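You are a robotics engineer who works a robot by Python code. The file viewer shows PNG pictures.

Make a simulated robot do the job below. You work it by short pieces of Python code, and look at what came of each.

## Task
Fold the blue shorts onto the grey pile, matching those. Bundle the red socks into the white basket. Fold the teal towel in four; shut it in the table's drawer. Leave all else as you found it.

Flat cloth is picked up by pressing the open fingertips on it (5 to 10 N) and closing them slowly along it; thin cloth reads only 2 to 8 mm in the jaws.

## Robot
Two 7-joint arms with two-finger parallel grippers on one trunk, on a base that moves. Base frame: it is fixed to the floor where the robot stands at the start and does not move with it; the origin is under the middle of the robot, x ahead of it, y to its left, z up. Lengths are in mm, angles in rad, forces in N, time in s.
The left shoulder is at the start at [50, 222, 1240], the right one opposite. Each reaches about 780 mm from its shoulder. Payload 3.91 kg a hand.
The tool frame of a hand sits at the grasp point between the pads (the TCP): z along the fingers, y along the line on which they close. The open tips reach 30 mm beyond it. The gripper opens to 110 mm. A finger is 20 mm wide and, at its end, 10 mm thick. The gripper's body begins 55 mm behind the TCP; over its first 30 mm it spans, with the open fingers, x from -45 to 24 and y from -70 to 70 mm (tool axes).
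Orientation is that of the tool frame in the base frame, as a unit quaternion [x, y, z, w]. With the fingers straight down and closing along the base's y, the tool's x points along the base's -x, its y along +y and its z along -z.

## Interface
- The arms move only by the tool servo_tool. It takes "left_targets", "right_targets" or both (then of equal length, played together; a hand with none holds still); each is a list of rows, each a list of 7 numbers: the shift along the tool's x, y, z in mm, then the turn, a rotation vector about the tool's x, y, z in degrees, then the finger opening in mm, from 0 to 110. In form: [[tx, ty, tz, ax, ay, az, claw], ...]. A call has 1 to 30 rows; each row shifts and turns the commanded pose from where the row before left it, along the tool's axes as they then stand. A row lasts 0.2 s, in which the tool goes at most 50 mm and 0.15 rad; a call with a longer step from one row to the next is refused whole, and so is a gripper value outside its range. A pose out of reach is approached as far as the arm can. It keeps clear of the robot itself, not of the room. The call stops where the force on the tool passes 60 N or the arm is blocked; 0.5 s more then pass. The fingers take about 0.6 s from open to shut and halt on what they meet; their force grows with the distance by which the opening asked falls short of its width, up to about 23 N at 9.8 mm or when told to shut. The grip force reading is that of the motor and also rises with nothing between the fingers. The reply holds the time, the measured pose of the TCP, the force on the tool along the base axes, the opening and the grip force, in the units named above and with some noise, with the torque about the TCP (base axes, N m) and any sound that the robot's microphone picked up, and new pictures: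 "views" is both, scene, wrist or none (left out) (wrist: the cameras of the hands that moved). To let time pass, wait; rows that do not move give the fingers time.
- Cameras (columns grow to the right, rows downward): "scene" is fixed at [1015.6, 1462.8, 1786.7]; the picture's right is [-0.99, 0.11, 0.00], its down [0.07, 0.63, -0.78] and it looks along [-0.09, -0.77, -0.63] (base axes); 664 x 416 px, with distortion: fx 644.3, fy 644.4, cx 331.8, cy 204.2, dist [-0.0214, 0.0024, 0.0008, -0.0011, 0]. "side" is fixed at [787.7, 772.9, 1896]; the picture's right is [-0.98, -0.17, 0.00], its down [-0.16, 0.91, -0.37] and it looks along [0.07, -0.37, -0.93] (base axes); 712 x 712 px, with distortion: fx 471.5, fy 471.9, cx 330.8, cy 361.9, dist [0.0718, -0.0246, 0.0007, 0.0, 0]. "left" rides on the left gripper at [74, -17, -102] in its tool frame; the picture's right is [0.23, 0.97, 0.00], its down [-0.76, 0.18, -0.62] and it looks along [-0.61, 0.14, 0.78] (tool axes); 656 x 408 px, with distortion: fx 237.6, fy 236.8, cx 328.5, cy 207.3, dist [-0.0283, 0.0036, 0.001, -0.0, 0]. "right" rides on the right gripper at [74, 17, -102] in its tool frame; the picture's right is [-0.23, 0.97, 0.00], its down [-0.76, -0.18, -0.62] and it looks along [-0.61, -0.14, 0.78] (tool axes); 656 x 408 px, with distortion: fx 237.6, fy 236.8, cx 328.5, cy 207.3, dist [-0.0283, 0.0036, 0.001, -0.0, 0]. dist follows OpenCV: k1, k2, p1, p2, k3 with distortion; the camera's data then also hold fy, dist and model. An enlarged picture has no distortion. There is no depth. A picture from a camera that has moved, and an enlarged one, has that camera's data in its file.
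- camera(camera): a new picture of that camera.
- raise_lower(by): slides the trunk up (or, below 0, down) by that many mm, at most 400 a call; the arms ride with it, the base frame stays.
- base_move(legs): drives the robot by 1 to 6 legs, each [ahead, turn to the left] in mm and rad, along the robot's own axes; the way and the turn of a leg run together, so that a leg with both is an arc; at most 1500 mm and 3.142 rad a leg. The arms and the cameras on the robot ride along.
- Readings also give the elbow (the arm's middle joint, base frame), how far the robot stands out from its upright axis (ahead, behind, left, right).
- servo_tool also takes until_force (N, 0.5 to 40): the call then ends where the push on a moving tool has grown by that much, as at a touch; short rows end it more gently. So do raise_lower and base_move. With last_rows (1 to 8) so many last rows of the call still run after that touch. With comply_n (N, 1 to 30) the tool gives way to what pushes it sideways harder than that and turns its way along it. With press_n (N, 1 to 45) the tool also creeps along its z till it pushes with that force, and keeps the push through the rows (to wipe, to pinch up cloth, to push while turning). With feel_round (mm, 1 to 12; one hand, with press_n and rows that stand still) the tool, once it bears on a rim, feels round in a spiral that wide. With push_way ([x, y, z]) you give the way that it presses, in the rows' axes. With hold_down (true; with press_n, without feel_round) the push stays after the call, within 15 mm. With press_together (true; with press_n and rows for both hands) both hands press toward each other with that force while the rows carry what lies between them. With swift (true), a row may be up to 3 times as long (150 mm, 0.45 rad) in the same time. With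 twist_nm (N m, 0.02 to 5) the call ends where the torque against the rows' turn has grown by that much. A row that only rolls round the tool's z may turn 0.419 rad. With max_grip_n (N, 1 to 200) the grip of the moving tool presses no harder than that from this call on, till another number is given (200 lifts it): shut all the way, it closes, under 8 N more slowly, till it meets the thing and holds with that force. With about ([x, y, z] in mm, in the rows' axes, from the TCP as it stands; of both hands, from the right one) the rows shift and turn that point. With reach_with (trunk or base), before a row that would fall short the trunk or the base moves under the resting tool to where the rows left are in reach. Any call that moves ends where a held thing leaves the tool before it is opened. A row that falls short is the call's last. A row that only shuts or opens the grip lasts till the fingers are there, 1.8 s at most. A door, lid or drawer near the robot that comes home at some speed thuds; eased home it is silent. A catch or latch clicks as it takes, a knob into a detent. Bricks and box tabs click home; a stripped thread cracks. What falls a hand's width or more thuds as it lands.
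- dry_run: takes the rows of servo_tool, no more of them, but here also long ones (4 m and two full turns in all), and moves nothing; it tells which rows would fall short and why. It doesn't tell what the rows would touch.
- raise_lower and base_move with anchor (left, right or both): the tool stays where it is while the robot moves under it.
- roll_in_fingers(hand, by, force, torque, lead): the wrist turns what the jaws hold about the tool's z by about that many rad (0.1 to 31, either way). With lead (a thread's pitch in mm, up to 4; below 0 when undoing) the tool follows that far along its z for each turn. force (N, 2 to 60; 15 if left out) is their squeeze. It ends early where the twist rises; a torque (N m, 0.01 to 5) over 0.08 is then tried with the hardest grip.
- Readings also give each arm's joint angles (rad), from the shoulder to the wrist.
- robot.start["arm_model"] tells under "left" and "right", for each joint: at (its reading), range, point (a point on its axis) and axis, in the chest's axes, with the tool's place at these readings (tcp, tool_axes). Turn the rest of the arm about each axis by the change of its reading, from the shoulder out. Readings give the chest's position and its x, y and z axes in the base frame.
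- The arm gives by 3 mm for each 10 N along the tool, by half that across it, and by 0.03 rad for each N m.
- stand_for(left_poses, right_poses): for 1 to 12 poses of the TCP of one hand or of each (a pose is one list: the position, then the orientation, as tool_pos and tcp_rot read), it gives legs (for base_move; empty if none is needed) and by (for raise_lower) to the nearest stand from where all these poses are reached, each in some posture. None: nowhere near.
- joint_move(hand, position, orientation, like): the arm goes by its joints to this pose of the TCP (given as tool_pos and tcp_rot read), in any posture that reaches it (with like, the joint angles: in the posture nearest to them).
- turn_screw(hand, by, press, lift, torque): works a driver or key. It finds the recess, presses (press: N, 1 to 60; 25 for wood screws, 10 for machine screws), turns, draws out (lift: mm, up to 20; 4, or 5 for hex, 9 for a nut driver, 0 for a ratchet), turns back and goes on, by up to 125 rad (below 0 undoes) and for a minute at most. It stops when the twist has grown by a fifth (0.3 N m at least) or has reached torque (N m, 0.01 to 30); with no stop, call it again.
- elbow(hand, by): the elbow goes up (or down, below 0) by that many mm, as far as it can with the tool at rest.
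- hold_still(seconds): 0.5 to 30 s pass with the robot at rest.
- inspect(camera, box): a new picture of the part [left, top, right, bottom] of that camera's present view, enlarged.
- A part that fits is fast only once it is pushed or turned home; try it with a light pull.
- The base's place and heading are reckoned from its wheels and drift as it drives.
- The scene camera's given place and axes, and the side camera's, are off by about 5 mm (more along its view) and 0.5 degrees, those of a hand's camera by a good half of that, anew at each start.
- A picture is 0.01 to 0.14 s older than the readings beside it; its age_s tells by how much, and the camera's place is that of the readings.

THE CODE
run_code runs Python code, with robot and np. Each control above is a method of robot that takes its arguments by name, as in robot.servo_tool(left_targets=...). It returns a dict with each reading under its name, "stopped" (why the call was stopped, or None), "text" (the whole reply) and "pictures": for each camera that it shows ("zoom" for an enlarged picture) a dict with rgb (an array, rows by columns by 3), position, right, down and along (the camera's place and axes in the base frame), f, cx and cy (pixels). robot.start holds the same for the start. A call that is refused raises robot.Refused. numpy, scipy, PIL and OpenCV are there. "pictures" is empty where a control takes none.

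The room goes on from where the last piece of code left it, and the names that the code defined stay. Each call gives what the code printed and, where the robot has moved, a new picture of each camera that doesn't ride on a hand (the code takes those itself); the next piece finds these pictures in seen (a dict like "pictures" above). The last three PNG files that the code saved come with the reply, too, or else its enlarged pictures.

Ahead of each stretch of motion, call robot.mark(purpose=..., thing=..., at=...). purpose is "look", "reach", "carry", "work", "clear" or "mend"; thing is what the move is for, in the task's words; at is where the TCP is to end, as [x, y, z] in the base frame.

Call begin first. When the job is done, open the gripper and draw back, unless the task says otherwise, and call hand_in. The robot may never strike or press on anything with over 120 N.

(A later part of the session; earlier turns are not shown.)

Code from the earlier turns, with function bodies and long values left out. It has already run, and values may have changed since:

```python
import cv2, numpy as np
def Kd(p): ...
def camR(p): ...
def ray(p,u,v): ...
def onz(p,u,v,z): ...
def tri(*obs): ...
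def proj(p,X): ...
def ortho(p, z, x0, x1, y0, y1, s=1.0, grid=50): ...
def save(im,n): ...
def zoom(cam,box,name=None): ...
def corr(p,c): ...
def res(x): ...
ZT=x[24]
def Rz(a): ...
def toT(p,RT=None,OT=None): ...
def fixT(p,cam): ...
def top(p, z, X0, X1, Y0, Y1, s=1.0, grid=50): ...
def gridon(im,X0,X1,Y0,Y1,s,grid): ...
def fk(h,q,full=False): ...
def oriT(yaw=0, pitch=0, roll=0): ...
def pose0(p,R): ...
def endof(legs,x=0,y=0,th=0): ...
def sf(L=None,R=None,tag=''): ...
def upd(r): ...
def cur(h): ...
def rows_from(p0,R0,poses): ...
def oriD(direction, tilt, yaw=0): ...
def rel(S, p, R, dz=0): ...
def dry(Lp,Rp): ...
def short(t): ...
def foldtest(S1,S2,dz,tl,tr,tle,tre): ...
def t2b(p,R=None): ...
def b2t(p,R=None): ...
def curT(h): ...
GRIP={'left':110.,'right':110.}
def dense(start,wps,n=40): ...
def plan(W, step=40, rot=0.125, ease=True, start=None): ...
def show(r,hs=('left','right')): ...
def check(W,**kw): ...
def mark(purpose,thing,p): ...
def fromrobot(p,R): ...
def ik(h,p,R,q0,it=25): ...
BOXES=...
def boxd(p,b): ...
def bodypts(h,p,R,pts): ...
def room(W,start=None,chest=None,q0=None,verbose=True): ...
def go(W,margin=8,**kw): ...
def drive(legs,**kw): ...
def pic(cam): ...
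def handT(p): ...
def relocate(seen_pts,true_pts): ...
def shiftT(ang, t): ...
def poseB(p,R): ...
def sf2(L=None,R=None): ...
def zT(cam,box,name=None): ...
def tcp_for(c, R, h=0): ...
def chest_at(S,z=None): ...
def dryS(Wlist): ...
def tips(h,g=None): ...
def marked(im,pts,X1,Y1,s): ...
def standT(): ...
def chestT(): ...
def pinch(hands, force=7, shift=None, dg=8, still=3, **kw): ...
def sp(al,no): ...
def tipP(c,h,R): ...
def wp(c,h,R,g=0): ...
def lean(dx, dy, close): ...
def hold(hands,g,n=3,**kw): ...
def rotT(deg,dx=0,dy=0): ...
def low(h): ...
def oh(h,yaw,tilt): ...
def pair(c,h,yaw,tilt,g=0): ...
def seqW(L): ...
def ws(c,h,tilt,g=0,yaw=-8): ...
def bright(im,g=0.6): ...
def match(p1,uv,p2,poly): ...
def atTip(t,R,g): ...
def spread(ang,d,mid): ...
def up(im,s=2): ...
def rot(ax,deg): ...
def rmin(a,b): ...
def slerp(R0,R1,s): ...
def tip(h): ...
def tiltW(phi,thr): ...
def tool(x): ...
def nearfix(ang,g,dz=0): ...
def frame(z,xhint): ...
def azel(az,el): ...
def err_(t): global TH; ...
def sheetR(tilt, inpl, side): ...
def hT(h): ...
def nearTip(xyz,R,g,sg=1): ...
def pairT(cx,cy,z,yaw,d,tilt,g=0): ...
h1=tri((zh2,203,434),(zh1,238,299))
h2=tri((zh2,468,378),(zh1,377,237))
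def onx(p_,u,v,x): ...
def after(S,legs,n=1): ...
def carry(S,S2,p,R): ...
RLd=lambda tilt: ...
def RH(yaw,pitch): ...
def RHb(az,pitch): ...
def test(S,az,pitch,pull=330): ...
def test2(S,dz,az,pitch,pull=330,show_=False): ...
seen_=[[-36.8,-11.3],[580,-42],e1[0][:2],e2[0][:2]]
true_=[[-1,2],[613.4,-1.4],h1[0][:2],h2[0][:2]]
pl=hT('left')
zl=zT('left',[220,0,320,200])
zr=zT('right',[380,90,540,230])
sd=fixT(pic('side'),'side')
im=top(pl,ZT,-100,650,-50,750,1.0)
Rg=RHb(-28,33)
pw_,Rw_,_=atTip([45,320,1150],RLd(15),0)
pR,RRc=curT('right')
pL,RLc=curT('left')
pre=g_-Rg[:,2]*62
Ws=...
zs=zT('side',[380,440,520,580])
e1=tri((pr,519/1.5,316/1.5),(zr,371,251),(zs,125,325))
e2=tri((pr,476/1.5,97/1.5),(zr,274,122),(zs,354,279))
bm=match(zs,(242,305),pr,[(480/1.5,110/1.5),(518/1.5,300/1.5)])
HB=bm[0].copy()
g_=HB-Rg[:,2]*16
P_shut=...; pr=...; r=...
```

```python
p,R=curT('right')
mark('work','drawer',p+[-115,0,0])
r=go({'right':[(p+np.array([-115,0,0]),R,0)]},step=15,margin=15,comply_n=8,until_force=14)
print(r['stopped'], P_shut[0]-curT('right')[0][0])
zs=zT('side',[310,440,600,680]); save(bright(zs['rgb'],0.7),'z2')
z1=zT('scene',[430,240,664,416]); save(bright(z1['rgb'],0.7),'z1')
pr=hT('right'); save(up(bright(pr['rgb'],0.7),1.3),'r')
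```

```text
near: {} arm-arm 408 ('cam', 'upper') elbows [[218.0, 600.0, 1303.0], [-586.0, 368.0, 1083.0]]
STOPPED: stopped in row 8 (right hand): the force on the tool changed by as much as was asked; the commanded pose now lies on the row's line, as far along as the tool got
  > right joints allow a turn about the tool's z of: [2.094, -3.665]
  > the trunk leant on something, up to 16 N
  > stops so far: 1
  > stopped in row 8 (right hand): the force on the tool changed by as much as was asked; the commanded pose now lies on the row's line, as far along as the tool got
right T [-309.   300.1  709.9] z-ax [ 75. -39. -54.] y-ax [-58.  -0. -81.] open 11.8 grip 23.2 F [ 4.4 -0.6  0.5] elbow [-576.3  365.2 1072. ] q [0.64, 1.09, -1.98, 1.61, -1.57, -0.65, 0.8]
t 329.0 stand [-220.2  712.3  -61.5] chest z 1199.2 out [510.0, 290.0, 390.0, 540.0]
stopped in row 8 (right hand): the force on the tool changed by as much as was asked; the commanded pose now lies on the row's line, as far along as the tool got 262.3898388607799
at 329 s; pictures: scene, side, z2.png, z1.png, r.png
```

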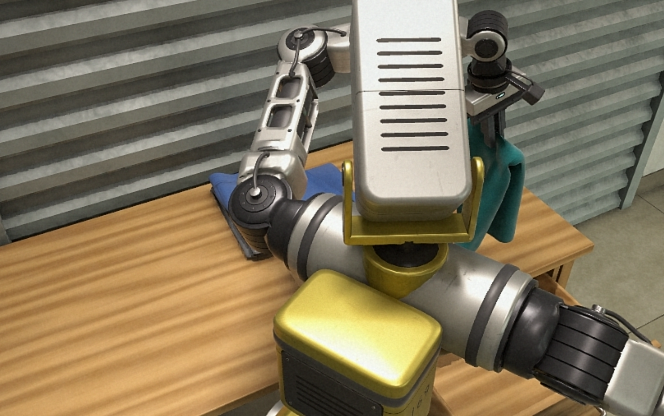

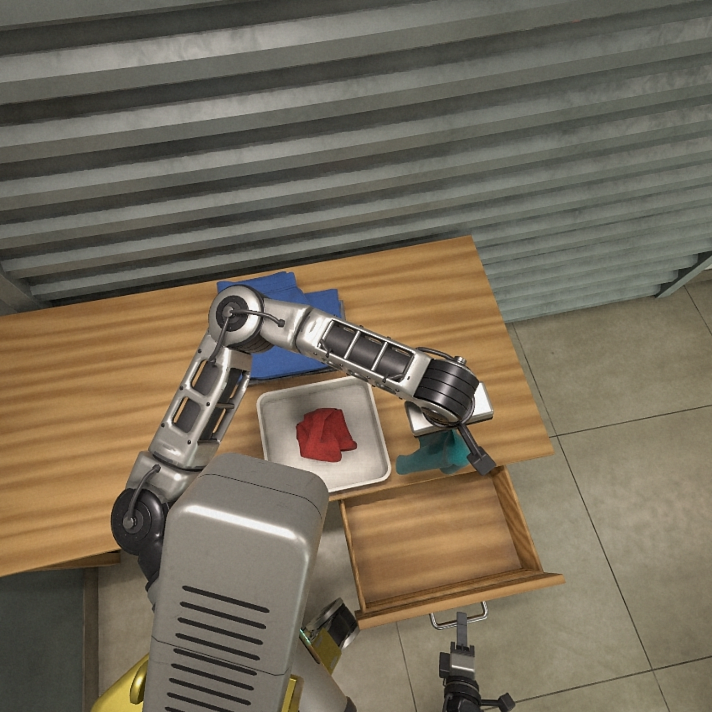

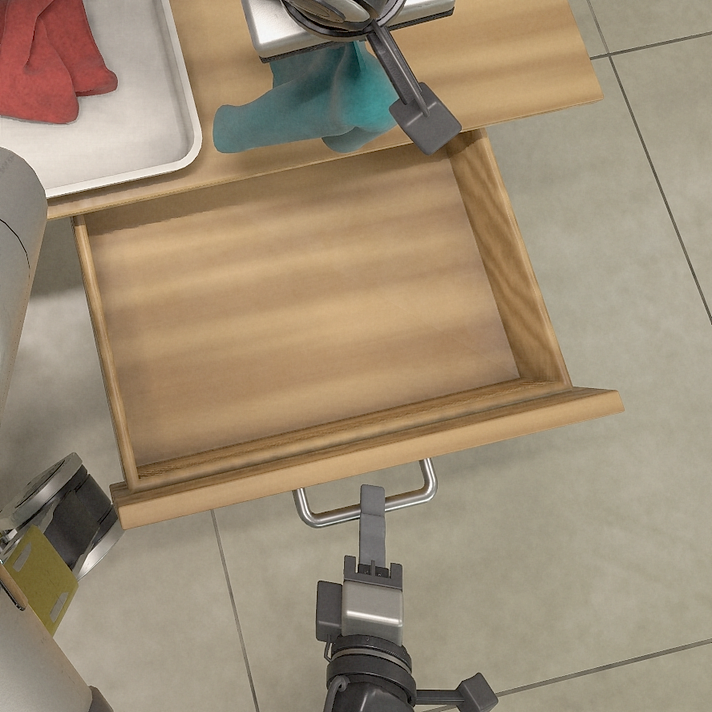

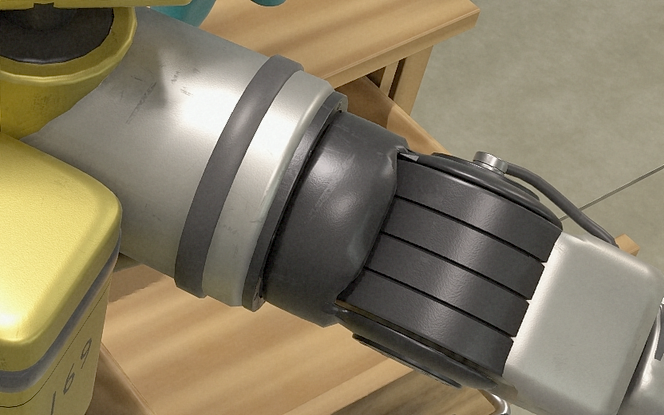

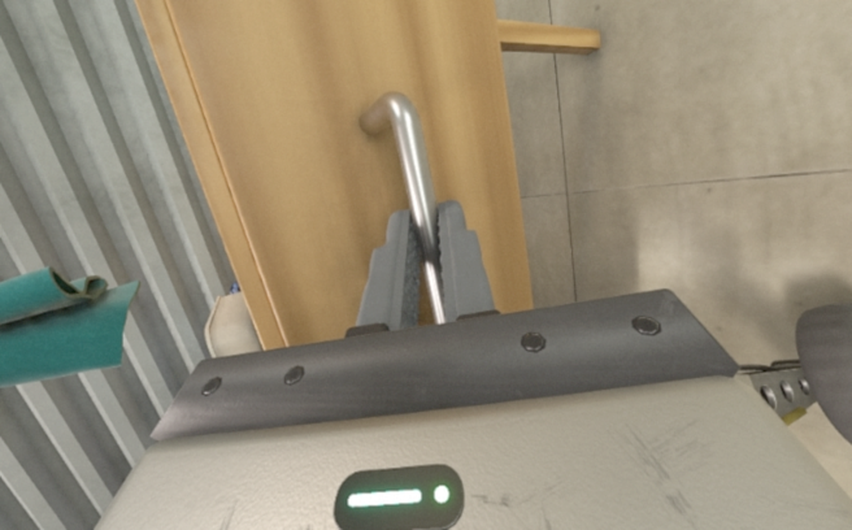

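```python
p,R=curT('right')
mark('mend','drawer',p+[14,0,0])
r=go({'right':[(p+np.array([14,0,0]),R,0)]},step=10,margin=15)
print([l for l in r['text'].split('\n') if 'leant' in l], P_shut[0]-curT('right')[0][0])
zs=zT('side',[310,440,600,680])
zr=zT('right',[0,170,200,340]); save(bright(zr['rgb'],0.6),'r')
zt=zT('side',[385,400,505,500]); save(bright(zt['rgb'],0.6),'z2')
z1=zT('scene',[420,100,620,260]); save(bright(z1['rgb'],0.6),'z1')
```

```text
near: {} arm-arm 414 ('cam', 'upper') elbows [[217.0, 600.0, 1303.0], [-571.0, 363.0, 1068.0]]
  > right joints allow a turn about the tool's z of: [2.269, -3.665]
  > the trunk leant on something, up to 4 N
  > stops so far: 1
right T [-297.2  300.1  709.9] z-ax [ 75. -39. -54.] y-ax [-59.  -0. -81.] open 11.8 grip 23.5 F [ 0.1 -0.1 -0.3] elbow [-571.5  363.7 1068. ] q [0.64, 1.08, -1.96, 1.62, -1.52, -0.63, 0.74]
t 329.9 stand [-220.4  712.1  -61.5] chest z 1199.1 out [510.0, 290.0, 390.0, 540.0]
['the trunk leant on something, up to 4 N'] 250.56021561489325
at 330 s; pictures: scene, side, r.png, z2.png, z1.png
```

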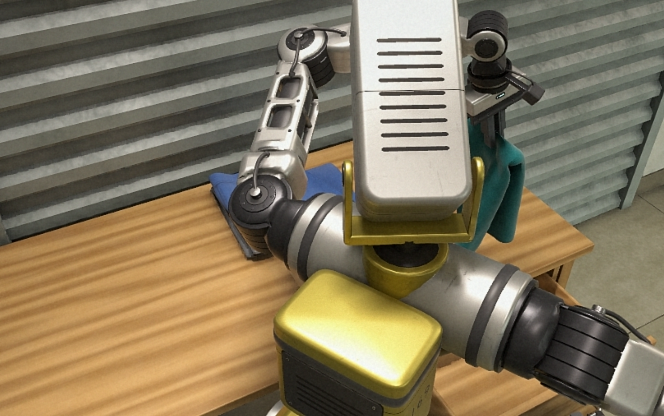

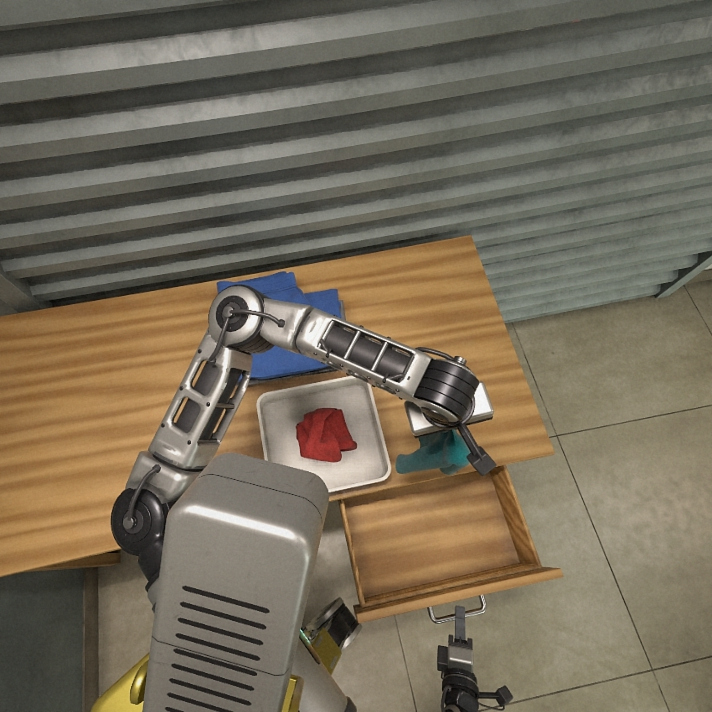

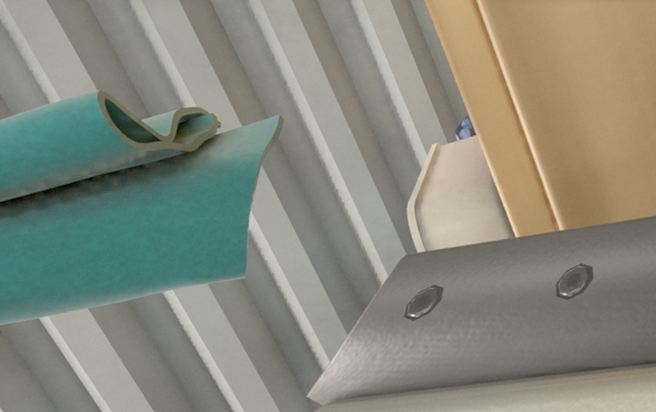

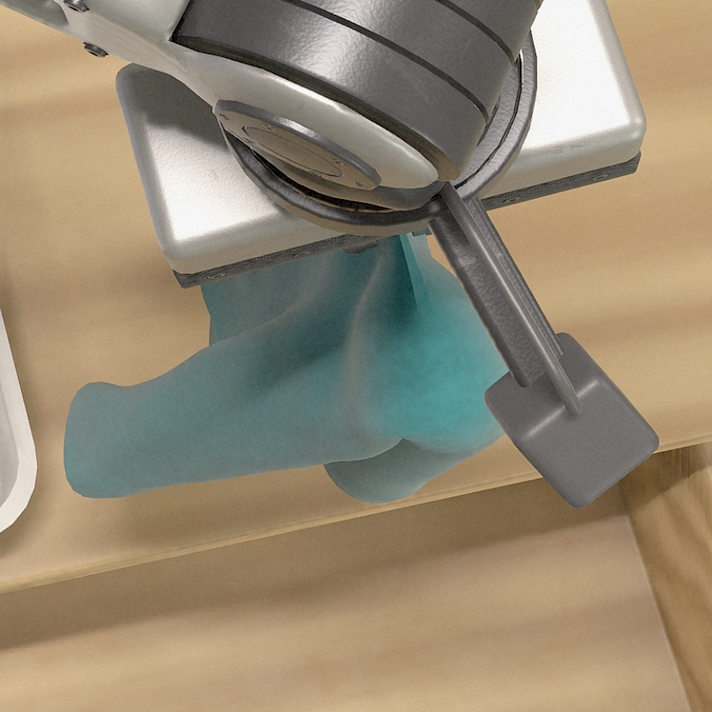

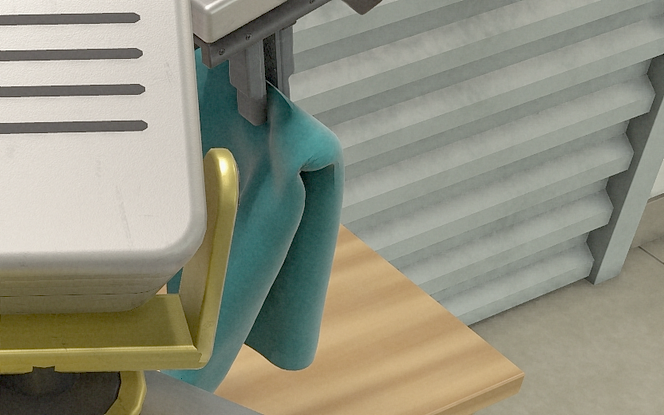

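```python
r=robot.hold_still(seconds=0.5); upd(r); print([l for l in r['text'].split('\n') if 'leant' in l])
t=tip('left'); print('tip',t)
for nm,obs in (('near fold corner',[(zt,75,485),(zr,245,275)]),('far fold corner',[(zt,385,495),(zr,103,95),(z1,295,368)]),('near open corner',[(zt,205,290),(zr,280,118)]),('buckle',[(zt,400,440),(z1,303,172)])):
    o=tri(*obs); print(nm,o,np.round(o[0]-t))
zs=zT('side',[310,440,600,680]); save(bright(zs['rgb'],0.7),'z2')
z1=zT('scene',[430,240,664,416]); save(bright(z1['rgb'],0.7),'z1')
```

```text
[]
tip [  44.7  319.8 1149.8]
near fold corner (array([ 14.6, 384.1, 935. ]), [0.9, 0.9]) [ -30.   64. -215.]
far fold corner (array([ -7.6, 279.2, 935.9]), [5.4, 11.4, 7.6]) [ -52.  -41. -214.]
near open corner (array([ 74.8, 311.5, 906.3]), [5.8, 5.8]) [  30.   -8. -243.]
buckle (array([ -16.4,  333.4, 1140.8]), [0.9, 0.9]) [-61.  14.  -9.]
at 331 s; pictures: scene, side, z2.png, z1.png
```

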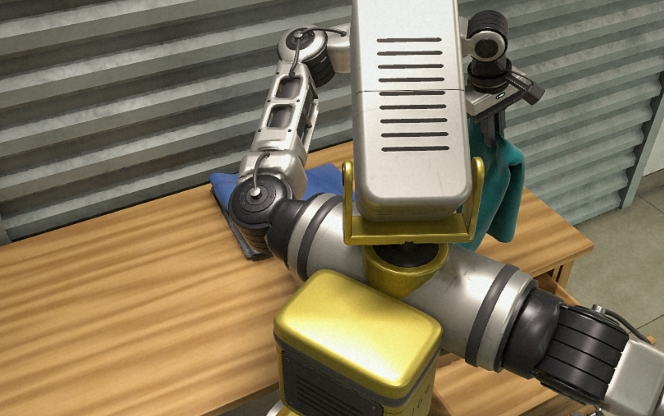

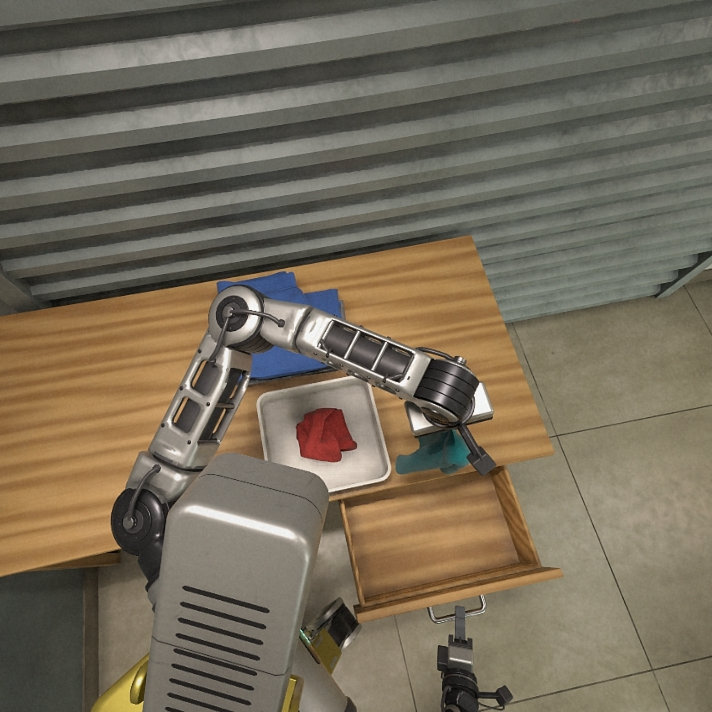

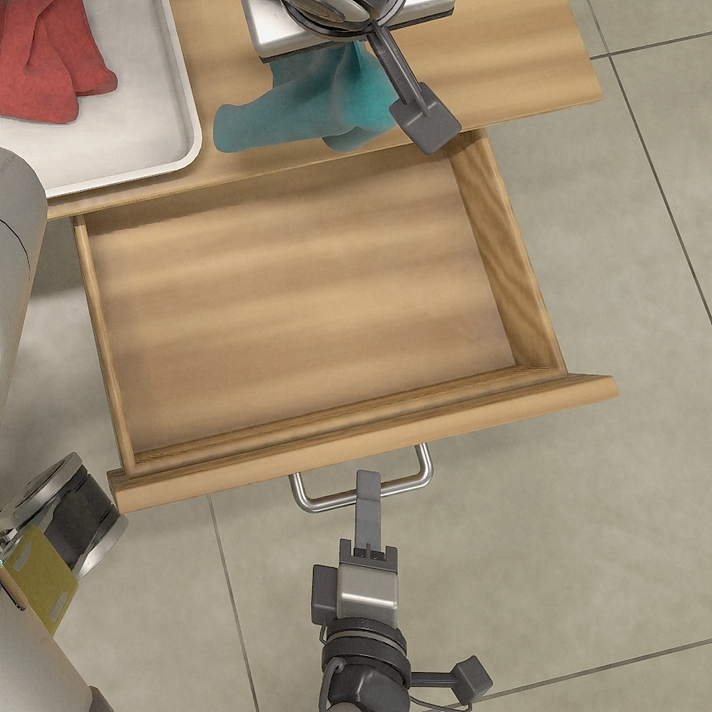

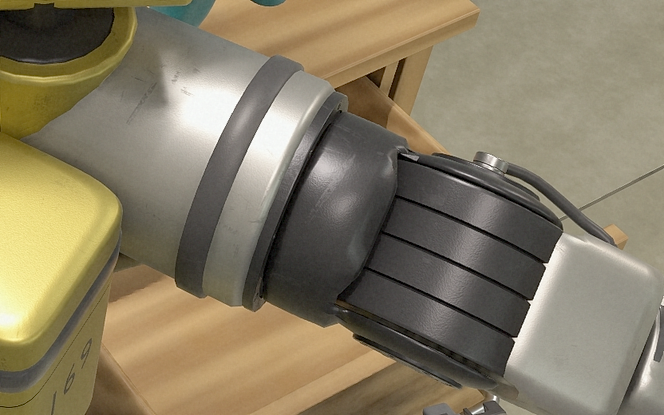

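```python
for z in (720,735,750,765):
    a1=onz(zs,567,372,z); a2=onz(zs,125,472,z); b1=onz(zs,556,370,z); b2=onz(zs,136,470,z)
    print(z,'outer',np.round(a1),np.round(a2),'mid',round((a1[1]+a2[1])/2,1),'inner',np.round(b1),np.round(b2))
def ony(p_,u,v,y):
    o,d=ray(p_,u,v); return o+d*(y-o[1])/d[1]
for y in (105,110,115,120): print(y,np.round(ony(zs,516,363,y)),np.round(ony(zs,450,160,y)))
print('front top',onz(zs,619,396,772),onz(zs,120,513,772),onz(zs,613,377,772))
zc=zT('side',[480,540,580,610]); save(bright(zc['rgb'],0.7),'zc')
```

```text
720 outer [-223.   86.  720.] [-220.  503.  720.] mid 294.6 inner [-220.   96.  720.] [-221.  493.  720.]
735 outer [-222.   92.  735.] [-219.  504.  735.] mid 297.9 inner [-218.  101.  735.] [-219.  494.  735.]
750 outer [-220.   98.  750.] [-217.  504.  750.] mid 301.1 inner [-217.  107.  750.] [-218.  494.  750.]
765 outer [-219.  104.  765.] [-216.  505.  765.] mid 304.4 inner [-215.  113.  765.] [-216.  495.  765.]
105 [-213.  105.  651.] [-14. 105. 653.]
110 [-211.  110.  665.] [-15. 110. 667.]
115 [-210.  115.  679.] [-16. 115. 680.]
120 [-209.  120.  693.] [-17. 120. 694.]
front top [-245.7   69.3  772. ] [-244.4  516.2  772. ] [-230.2   68.6  772. ]
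at 331 s; pictures: zc.png
```

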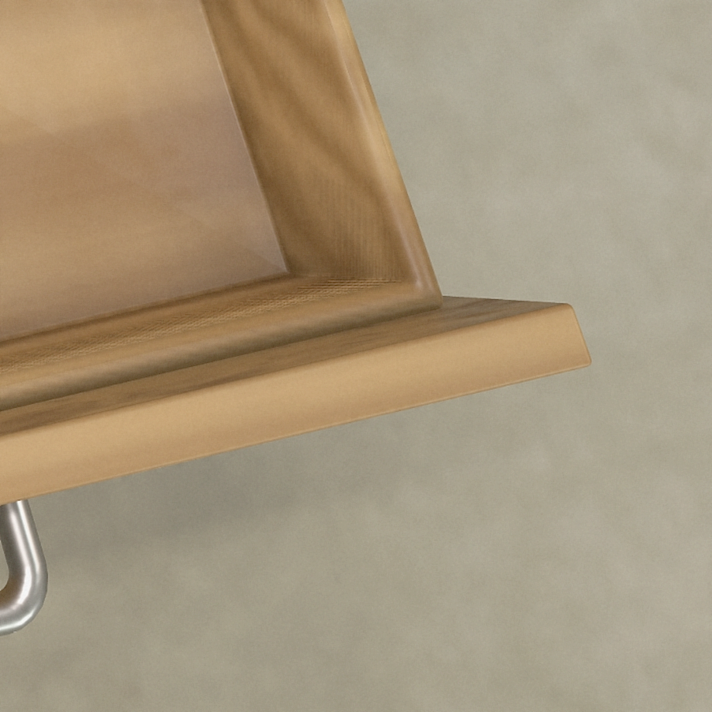

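```python
BOXES['dL']=([-230,492,600],[0,504,718]); BOXES['dR']=([-230,82,600],[0,94,718]); BOXES['dF']=([-246,69,610],[-230,516,772]); BOXES['dB']=([-230,82,600],[0,504,625])
ZD=622
XD=-95
Ws={'left':[atTip([-45,255,1110],RLd(19),0),atTip([XD,200,1050],RLd(22),0),atTip([XD,168,ZD+280],RLd(20),0)]}
print(room(Ws))
pe=Ws['left'][-1]
L3=[atTip([XD,200,ZD+232],RLd(22),0),atTip([XD,275,ZD+185],RLd(25),0),atTip([XD,360,ZD+105],RLd(22),0),atTip([XD,420,ZD+44],RLd(14),0)]
print(room({'left':Ws['left']+L3}),check({'left':Ws['left']+L3}))
mark('carry','teal towel',pe[0])
r=go(Ws,step=30,margin=-30)
pl=hT('left'); save(up(bright(pl['rgb'],0.7),1.5),'l')
zs=zT('side',[310,440,600,680]); save(bright(zs['rgb'],0.7),'z2')
```

```text
near: {} arm-arm 252 ('hand', 'hand') elbows [[54.0, 482.0, 1171.0], [-572.0, 364.0, 1068.0]]
(166, np.float64(251.54672587226793), {'left': array([ 1.5, -0.2, -1.8,  0.9,  1.4, -1.1,  2.3]), 'right': array([ 0.6,  1.1, -2. ,  1.6, -1.5, -0.6,  0.7])})
near: {('left', 'table'): (40, 'palm'), ('left', 'bF'): (36, 'fore'), ('left', 'bR'): (53, 'palm'), ('left', 'dL'): (3, 'hand'), ('left', 'dF'): (38, 'cam'), ('left', 'dB'): (29, 'tip')} arm-arm 113 ('cam', 'hand') elbows [[132.0, 565.0, 1033.0], [-572.0, 364.0, 1068.0]]
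(3, np.float64(112.55092848218226), {'left': array([ 1. ,  0.1, -2.1,  1.5,  0.7, -1. ,  3. ]), 'right': array([ 0.6,  1.1, -2. ,  1.6, -1.5, -0.6,  0.7])}) (19, 'every row is in reach')
near: {} arm-arm 252 ('hand', 'hand') elbows [[54.0, 482.0, 1171.0], [-572.0, 364.0, 1068.0]]
  > left joints allow a turn about the tool's z of: [5.236, -0.698]
  > stops so far: 1
left T [-95.1 178.7 929.6] z-ax [ -0. -34. -94.] y-ax [ -0.  94. -34.] open 8.1 grip 21.1 F [ 0.7 -2.1  1.9] elbow [  55.7  482.7 1167. ] q [1.47, -0.24, -1.79, 0.88, 1.39, -1.08, 2.28]
t 333.8 stand [-220.4  712.1  -61.5] chest z 1199.0 out [570.0, 290.0, 290.0, 540.0]
at 334 s; pictures: scene, side, l.png, z2.png
```

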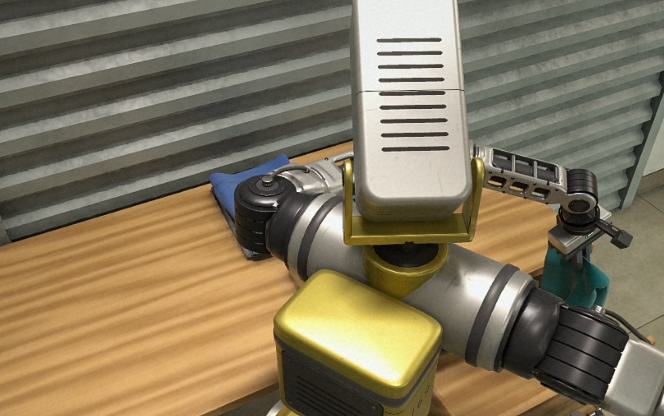

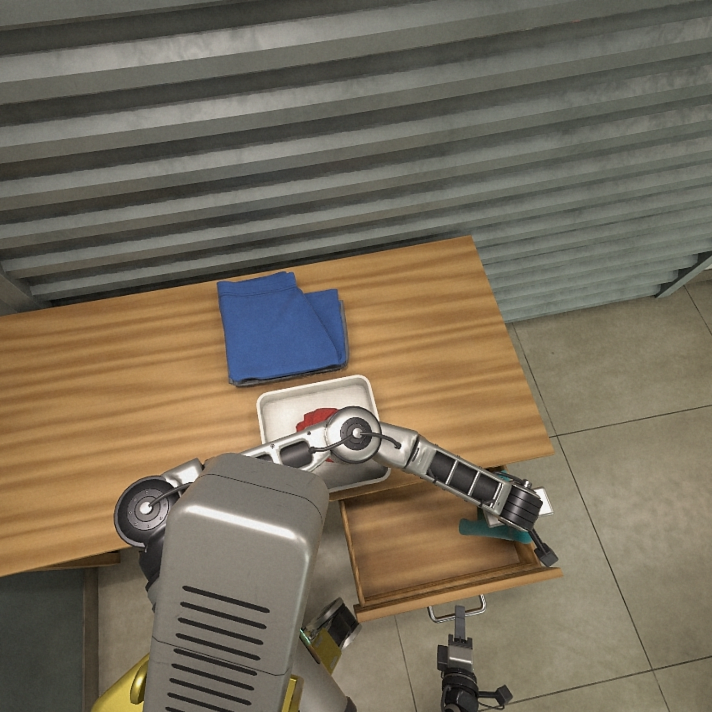

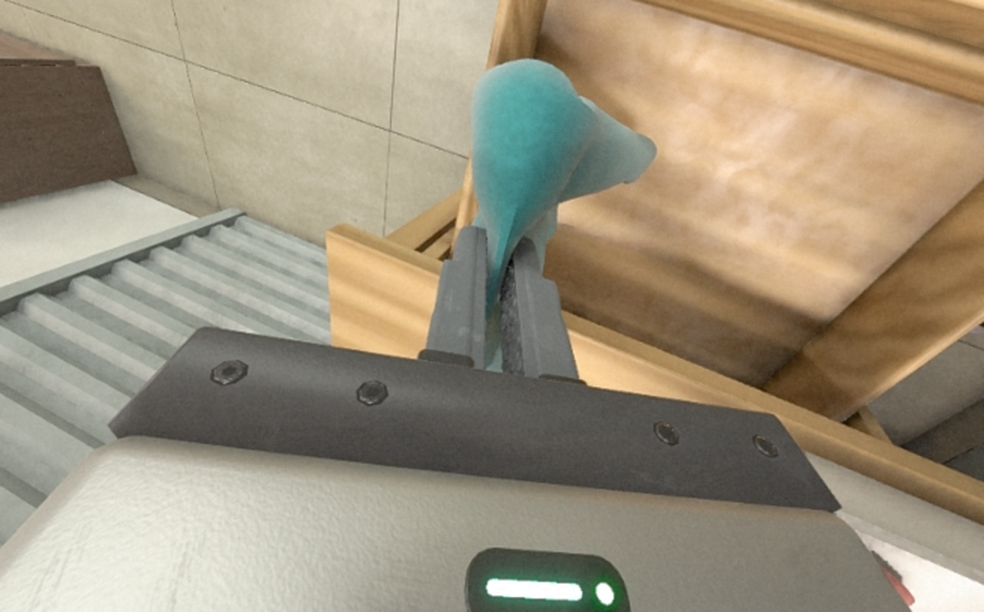

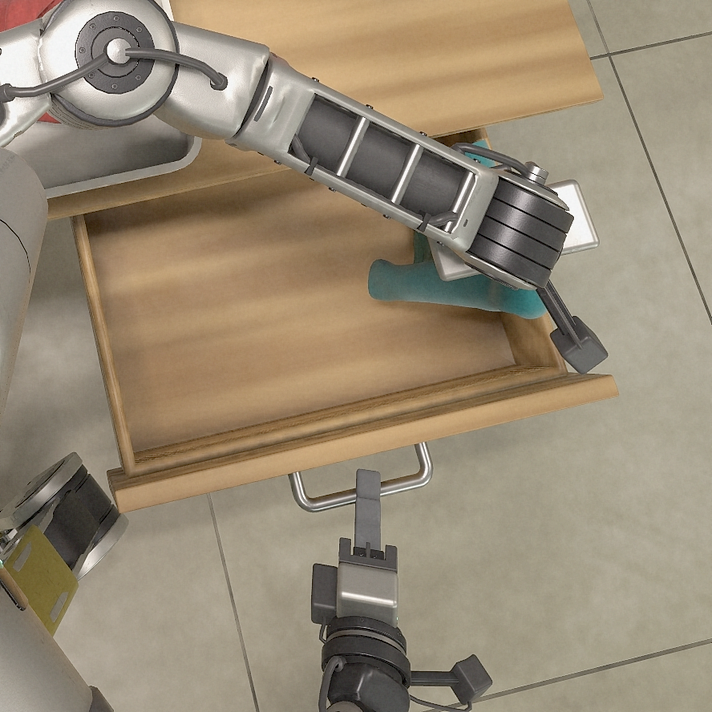

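```python
print('floor right',match(pl,(540/1.5,30/1.5),zs,[(516,363),(450,160)]))
for uv in ((865,407),(930,358),(980,322)): print('left wall top inner',match(pl,(uv[0]/1.5,uv[1]/1.5),zs,[(136,470),(85,215),(80,190)]))
for uv in ((790,363),(900,258),(980,182)): print('left floor edge',np.round(ony(pl,uv[0]/1.5,uv[1]/1.5,492)))
for uv in ((700,20),(850,72),(980,112)): print('front floor edge',np.round(onx(pl,uv[0]/1.5,uv[1]/1.5,-216)))
o=tri((pl,655/1.5,148/1.5),(zs,369,290)); print('flare',o,np.round(o[0]-tip('left')))
zl=zT('left',[480,100,656,330]); save(bright(zl['rgb'],0.7),'l')
```

```text
floor right (array([-183.,   93.,  619.]), 0.2, array([505., 329.]))
left wall top inner (array([  7., 491., 727.]), 0.0, array([ 84., 210.]))
left wall top inner (array([-55., 491., 724.]), 0.3, array([ 98., 278.]))
left wall top inner (array([-92., 492., 724.]), 0.5, array([106., 319.]))
left floor edge [ 53. 492. 616.]
left floor edge [-96. 492. 615.]
left floor edge [-172.  492.  616.]
front floor edge [-216.  223.  648.]
front floor edge [-216.  357.  603.]
front floor edge [-216.  463.  597.]
flare (array([-121.3,  231.1,  669.1]), [3.0, 3.0]) [ -26.   63. -232.]
at 335 s; pictures: l.png
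```

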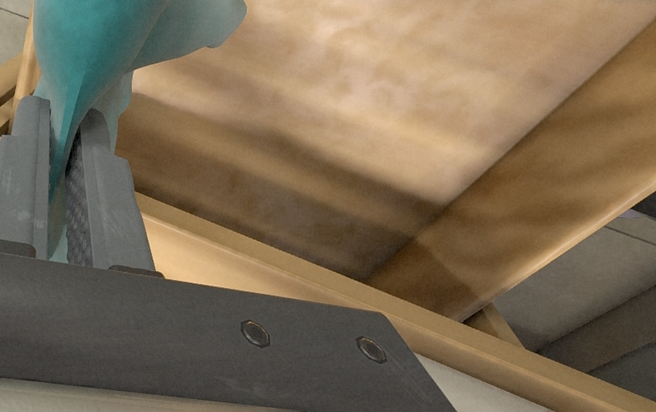

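```python
ZD=617
BOXES['dL']=([-230,492,600],[0,504,726]); BOXES['dB']=([-230,82,600],[0,504,618])
L3=[atTip([XD,166,ZD+248],RLd(20),0),atTip([XD,200,ZD+226],RLd(22),0),atTip([XD,270,ZD+184],RLd(24),0),atTip([XD,348,ZD+118],RLd(20),0),atTip([XD,396,ZD+72],RLd(13),0),atTip([XD,414,ZD+52],RLd(8),0)]
Ws={'left':L3}
mark('carry','teal towel',L3[-1][0])
r=go(Ws,step=22,margin=-1)
print([l for l in r['text'].split('\n') if 'leant' in l])
pl=hT('left'); save(up(bright(pl['rgb'],0.7),1.5),'l')
zs=zT('side',[330,450,570,640]); save(bright(zs['rgb'],0.7),'z2')
z1=zT('scene',[430,280,630,416]); save(bright(z1['rgb'],0.7),'z1')
```

```text
near: {('left', 'table'): (40, 'palm'), ('left', 'bF'): (47, 'fore'), ('left', 'bR'): (52, 'palm'), ('left', 'dL'): (8, 'hand'), ('left', 'dF'): (40, 'cam'), ('left', 'dB'): (39, 'tip')} arm-arm 108 ('cam', 'hand') elbows [[121.0, 547.0, 1049.0], [-572.0, 364.0, 1068.0]]
  > left joints allow a turn about the tool's z of: [6.109, -0.873]
  > stops so far: 1
left T [-94.7 417.3 699.5] z-ax [  0. -14. -99.] y-ax [  0.  99. -14.] open 8.1 grip 21.3 F [ 1.3 -1.6 -1.7] elbow [125.3 596.2 996. ] q [0.83, 0.15, -1.79, 1.46, 0.7, -1.16, 2.64]
t 338.6 stand [-220.4  712.1  -61.5] chest z 1198.5 out [370.0, 290.0, 310.0, 540.0]
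[]
at 339 s; pictures: scene, side, l.png, z2.png, z1.png
```

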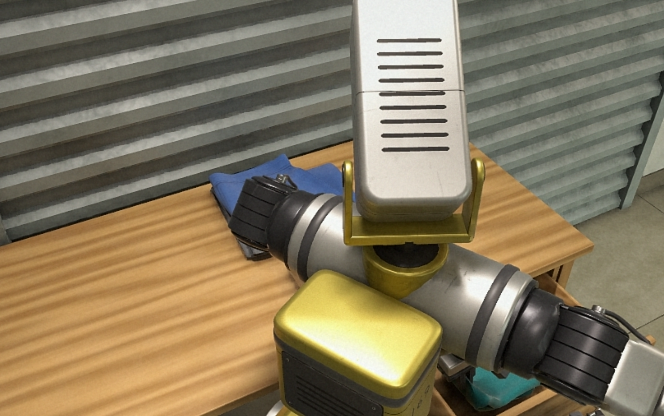

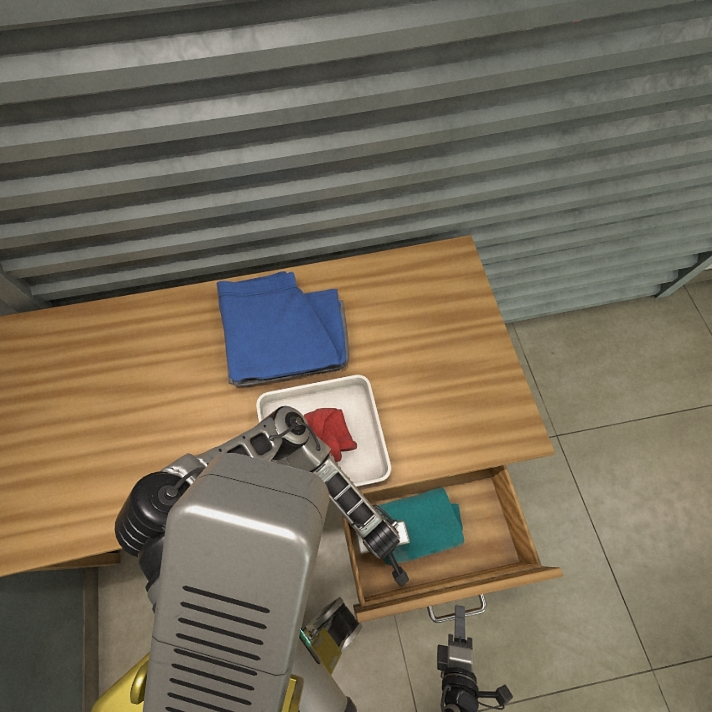

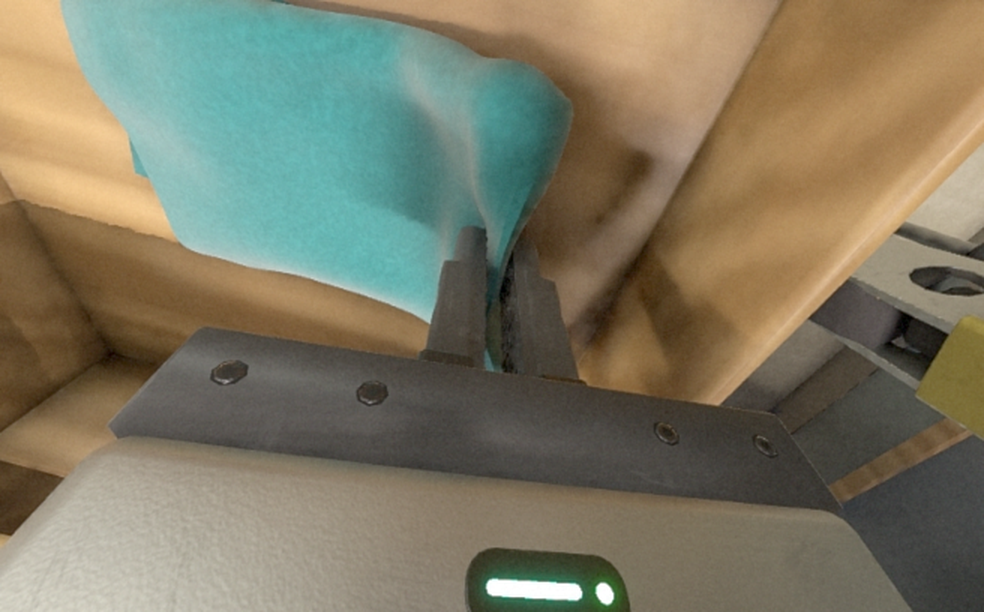

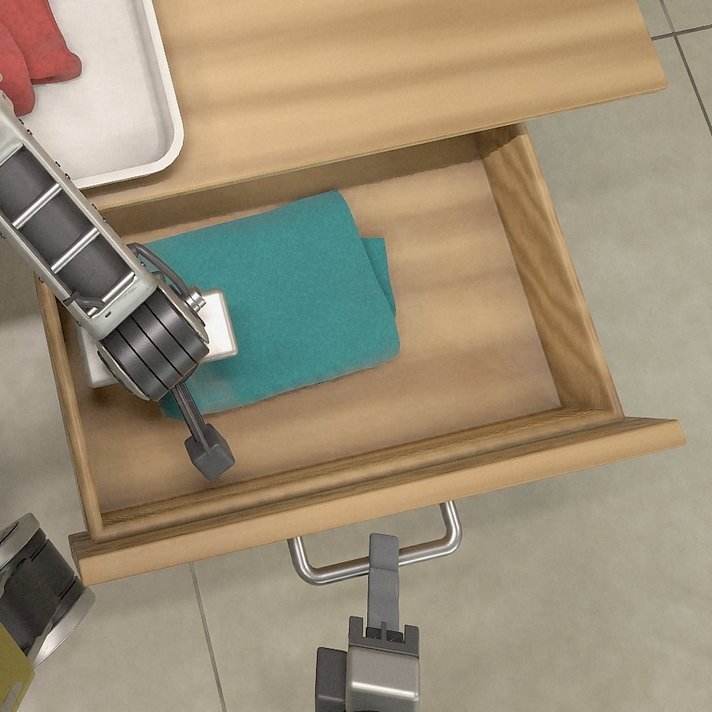

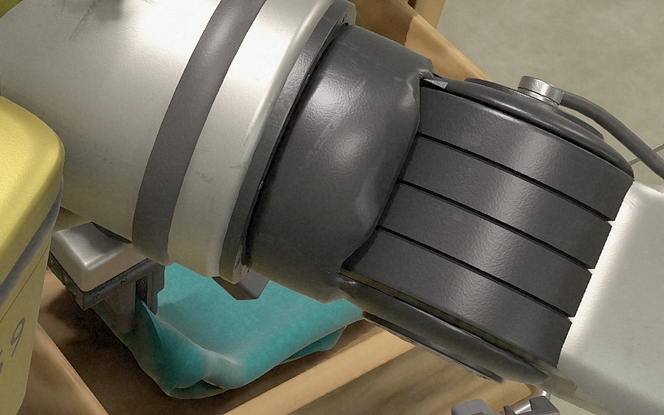

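```python
zs=zT('side',[375,475,480,580]); save(bright(zs['rgb'],0.6),'z2')
z1=zT('scene',[460,355,555,416]); save(bright(z1['rgb'],0.6),'z1')
zl=zT('left',[20,0,260,190]); save(bright(zl['rgb'],0.6),'l')
```

```text
at 339 s; pictures: z2.png, z1.png, l.png
```

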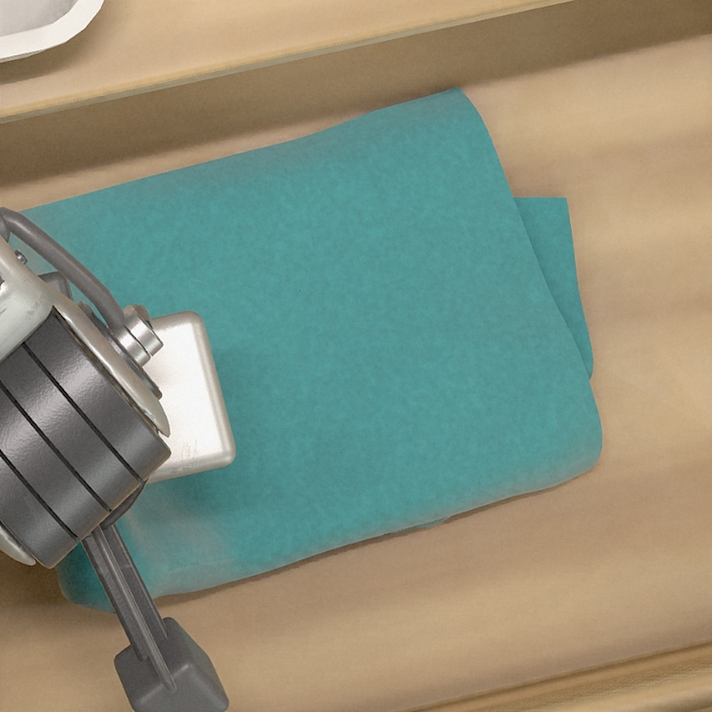

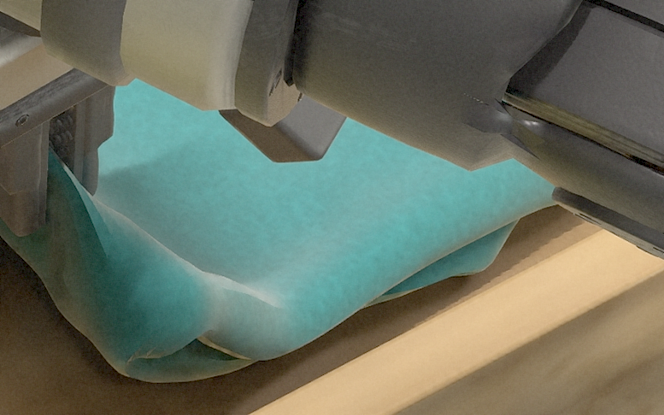

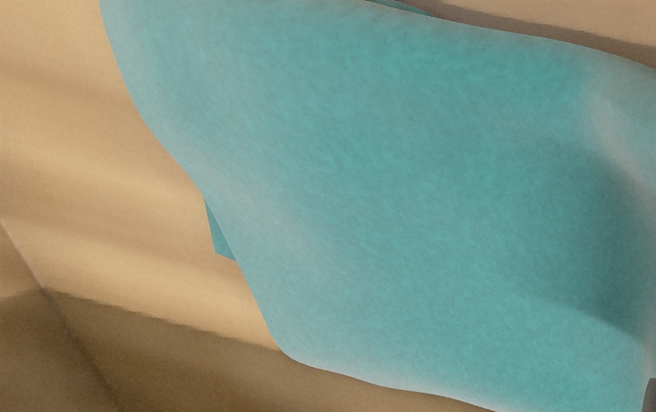

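```python
L4=[atTip([XD,385,ZD+125],RLd(14),0),atTip([-105,305,ZD+228],RLd(19),0),atTip([-125,215,ZD+272],RLd(22),0),atTip([-140,155,ZD+268],RLd(24),0)]
Ws={'left':L4}
mark('mend','teal towel',L4[-1][0])
r=go(Ws,step=26,margin=-1)
robot.hold_still(seconds=0.8)
pl=hT('left'); save(up(bright(pl['rgb'],0.7),1.5),'l')
zs=zT('side',[430,480,580,610]); save(bright(zs['rgb'],0.7),'z2')
z1=zT('scene',[530,230,664,380]); save(bright(z1['rgb'],0.7),'z1')
```

```text
near: {('left', 'table'): (49, 'palm'), ('left', 'bF'): (52, 'palm'), ('left', 'bR'): (58, 'palm'), ('left', 'dL'): (50, 'hand')} arm-arm 115 ('cam', 'hand') elbows [[12.0, 488.0, 1114.0], [-572.0, 364.0, 1068.0]]
  > left joints allow a turn about the tool's z of: [5.236, -0.698]
  > stops so far: 1
left T [-139.5  167.3  912.2] z-ax [ -0. -40. -92.] y-ax [  0.  92. -40.] open 8.1 grip 20.9 F [ 0.6 -0.1 -0.7] elbow [  11.6  489.  1114. ] q [1.24, -0.37, -1.46, 0.75, 0.94, -1.16, 2.24]
t 342.3 stand [-220.4  712.   -61.5] chest z 1199.3 out [550.0, 290.0, 290.0, 540.0]
at 344 s; pictures: scene, side, l.png, z2.png, z1.png
```

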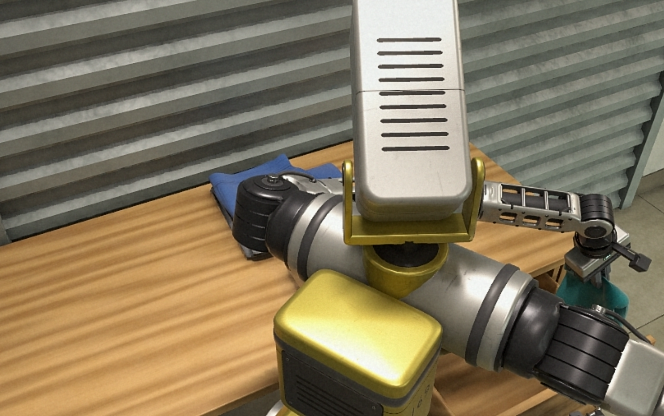

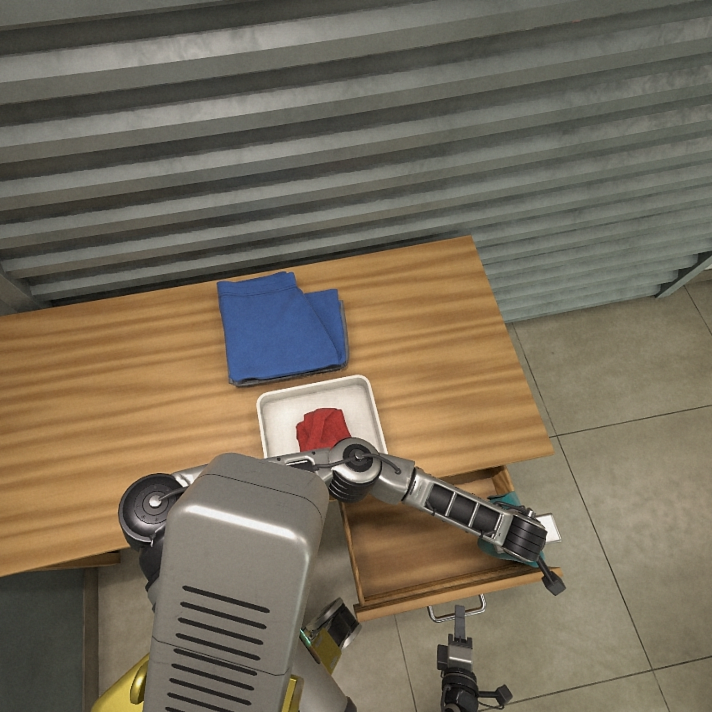

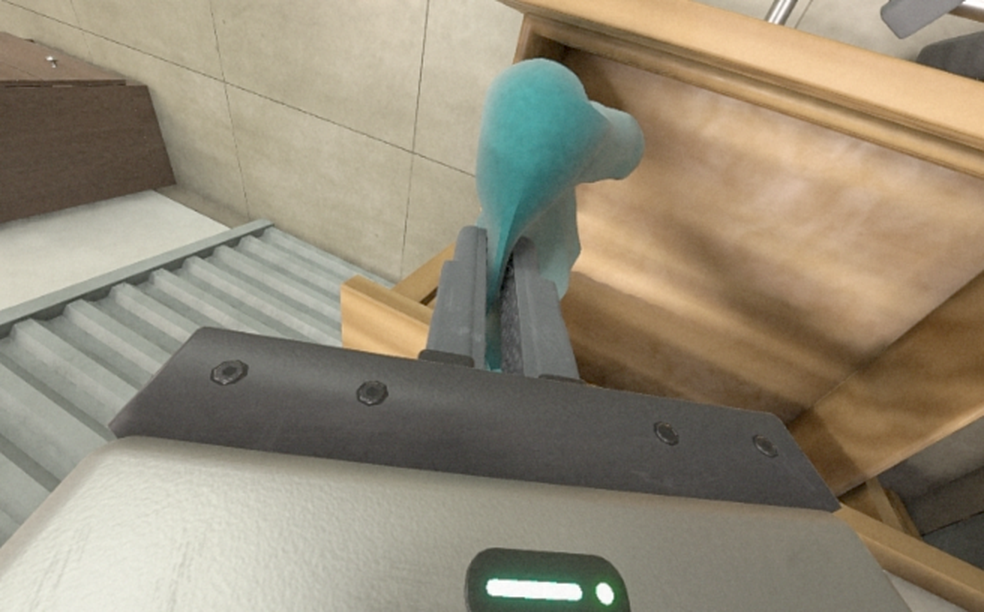

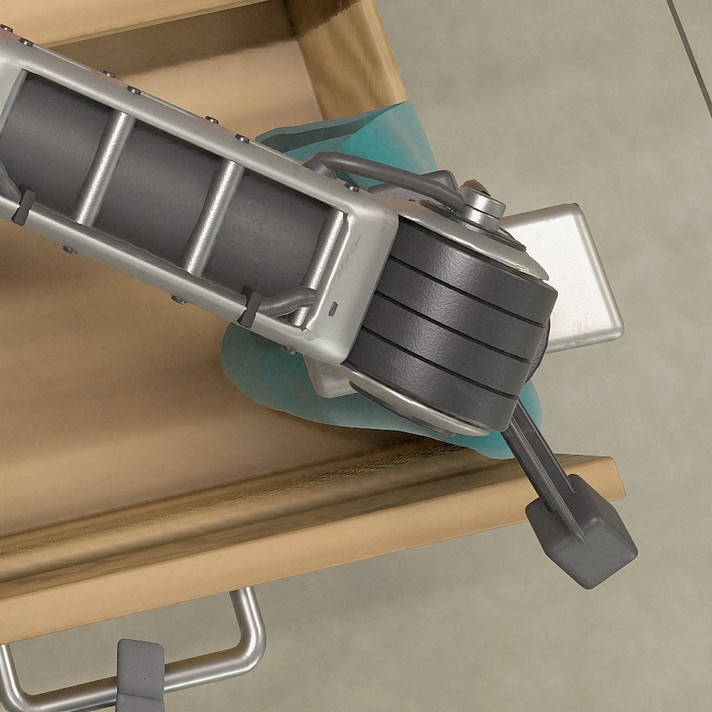

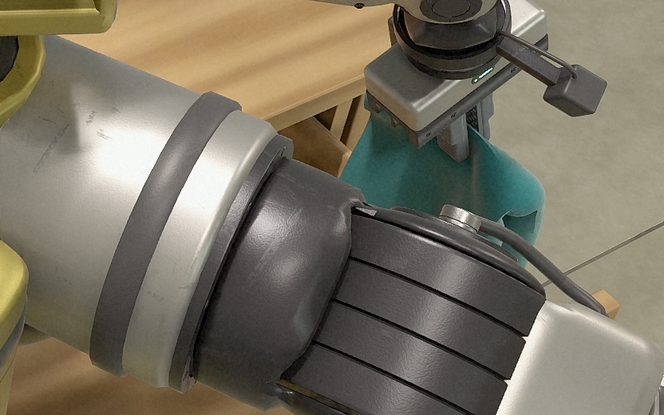

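```python
t=tip('left')
o=tri((pl,643/1.5,142/1.5),(zs,222,358)); print('foot',o,np.round(o[0]-t))
o2=tri((pl,581/1.5,251/1.5),(zs,256,140)); print('open corner',o2,np.round(o2[0]-t))
hf=float(np.clip(t[2]-o[0][2],215,240)); print(hf)
L5=[atTip([-140,152,ZD+hf+4],RLd(24),0),atTip([-132,175,ZD+hf-7],RLd(24),0),atTip([-112,225,ZD+hf-9],RLd(24),0),atTip([-92,280,ZD+hf-15],RLd(24),0)]
mark('mend','teal towel',L5[-1][0])
r=go({'left':L5},step=18,margin=-1)
pl=hT('left'); save(up(bright(pl['rgb'],0.7),1.5),'l')
zs=zT('side',[400,460,560,600]); save(bright(zs['rgb'],0.7),'z2')
```

```text
foot (array([-162.1,  189.8,  624. ]), [5.3, 5.3]) [ -23.   35. -261.]
open corner (array([-66.9, 171.5, 701.4]), [13.5, 13.5]) [  73.   16. -183.]
240.0
near: {} arm-arm 178 ('cam', 'hand') elbows [[137.0, 543.0, 1070.0], [-571.0, 363.0, 1068.0]]
  > left joints allow a turn about the tool's z of: [6.109, -1.047]
  > stops so far: 1
left T [-91.6 292.2 868.8] z-ax [  0. -41. -91.] y-ax [  0.  91. -41.] open 8.1 grip 20.4 F [-0.5 -1.1 -0.7] elbow [ 138.2  543.  1071. ] q [1.13, 0.11, -1.6, 1.57, 0.77, -1.28, 2.62]
t 346.4 stand [-220.3  712.1  -61.5] chest z 1198.3 out [470.0, 290.0, 290.0, 540.0]
at 347 s; pictures: scene, side, l.png, z2.png
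```

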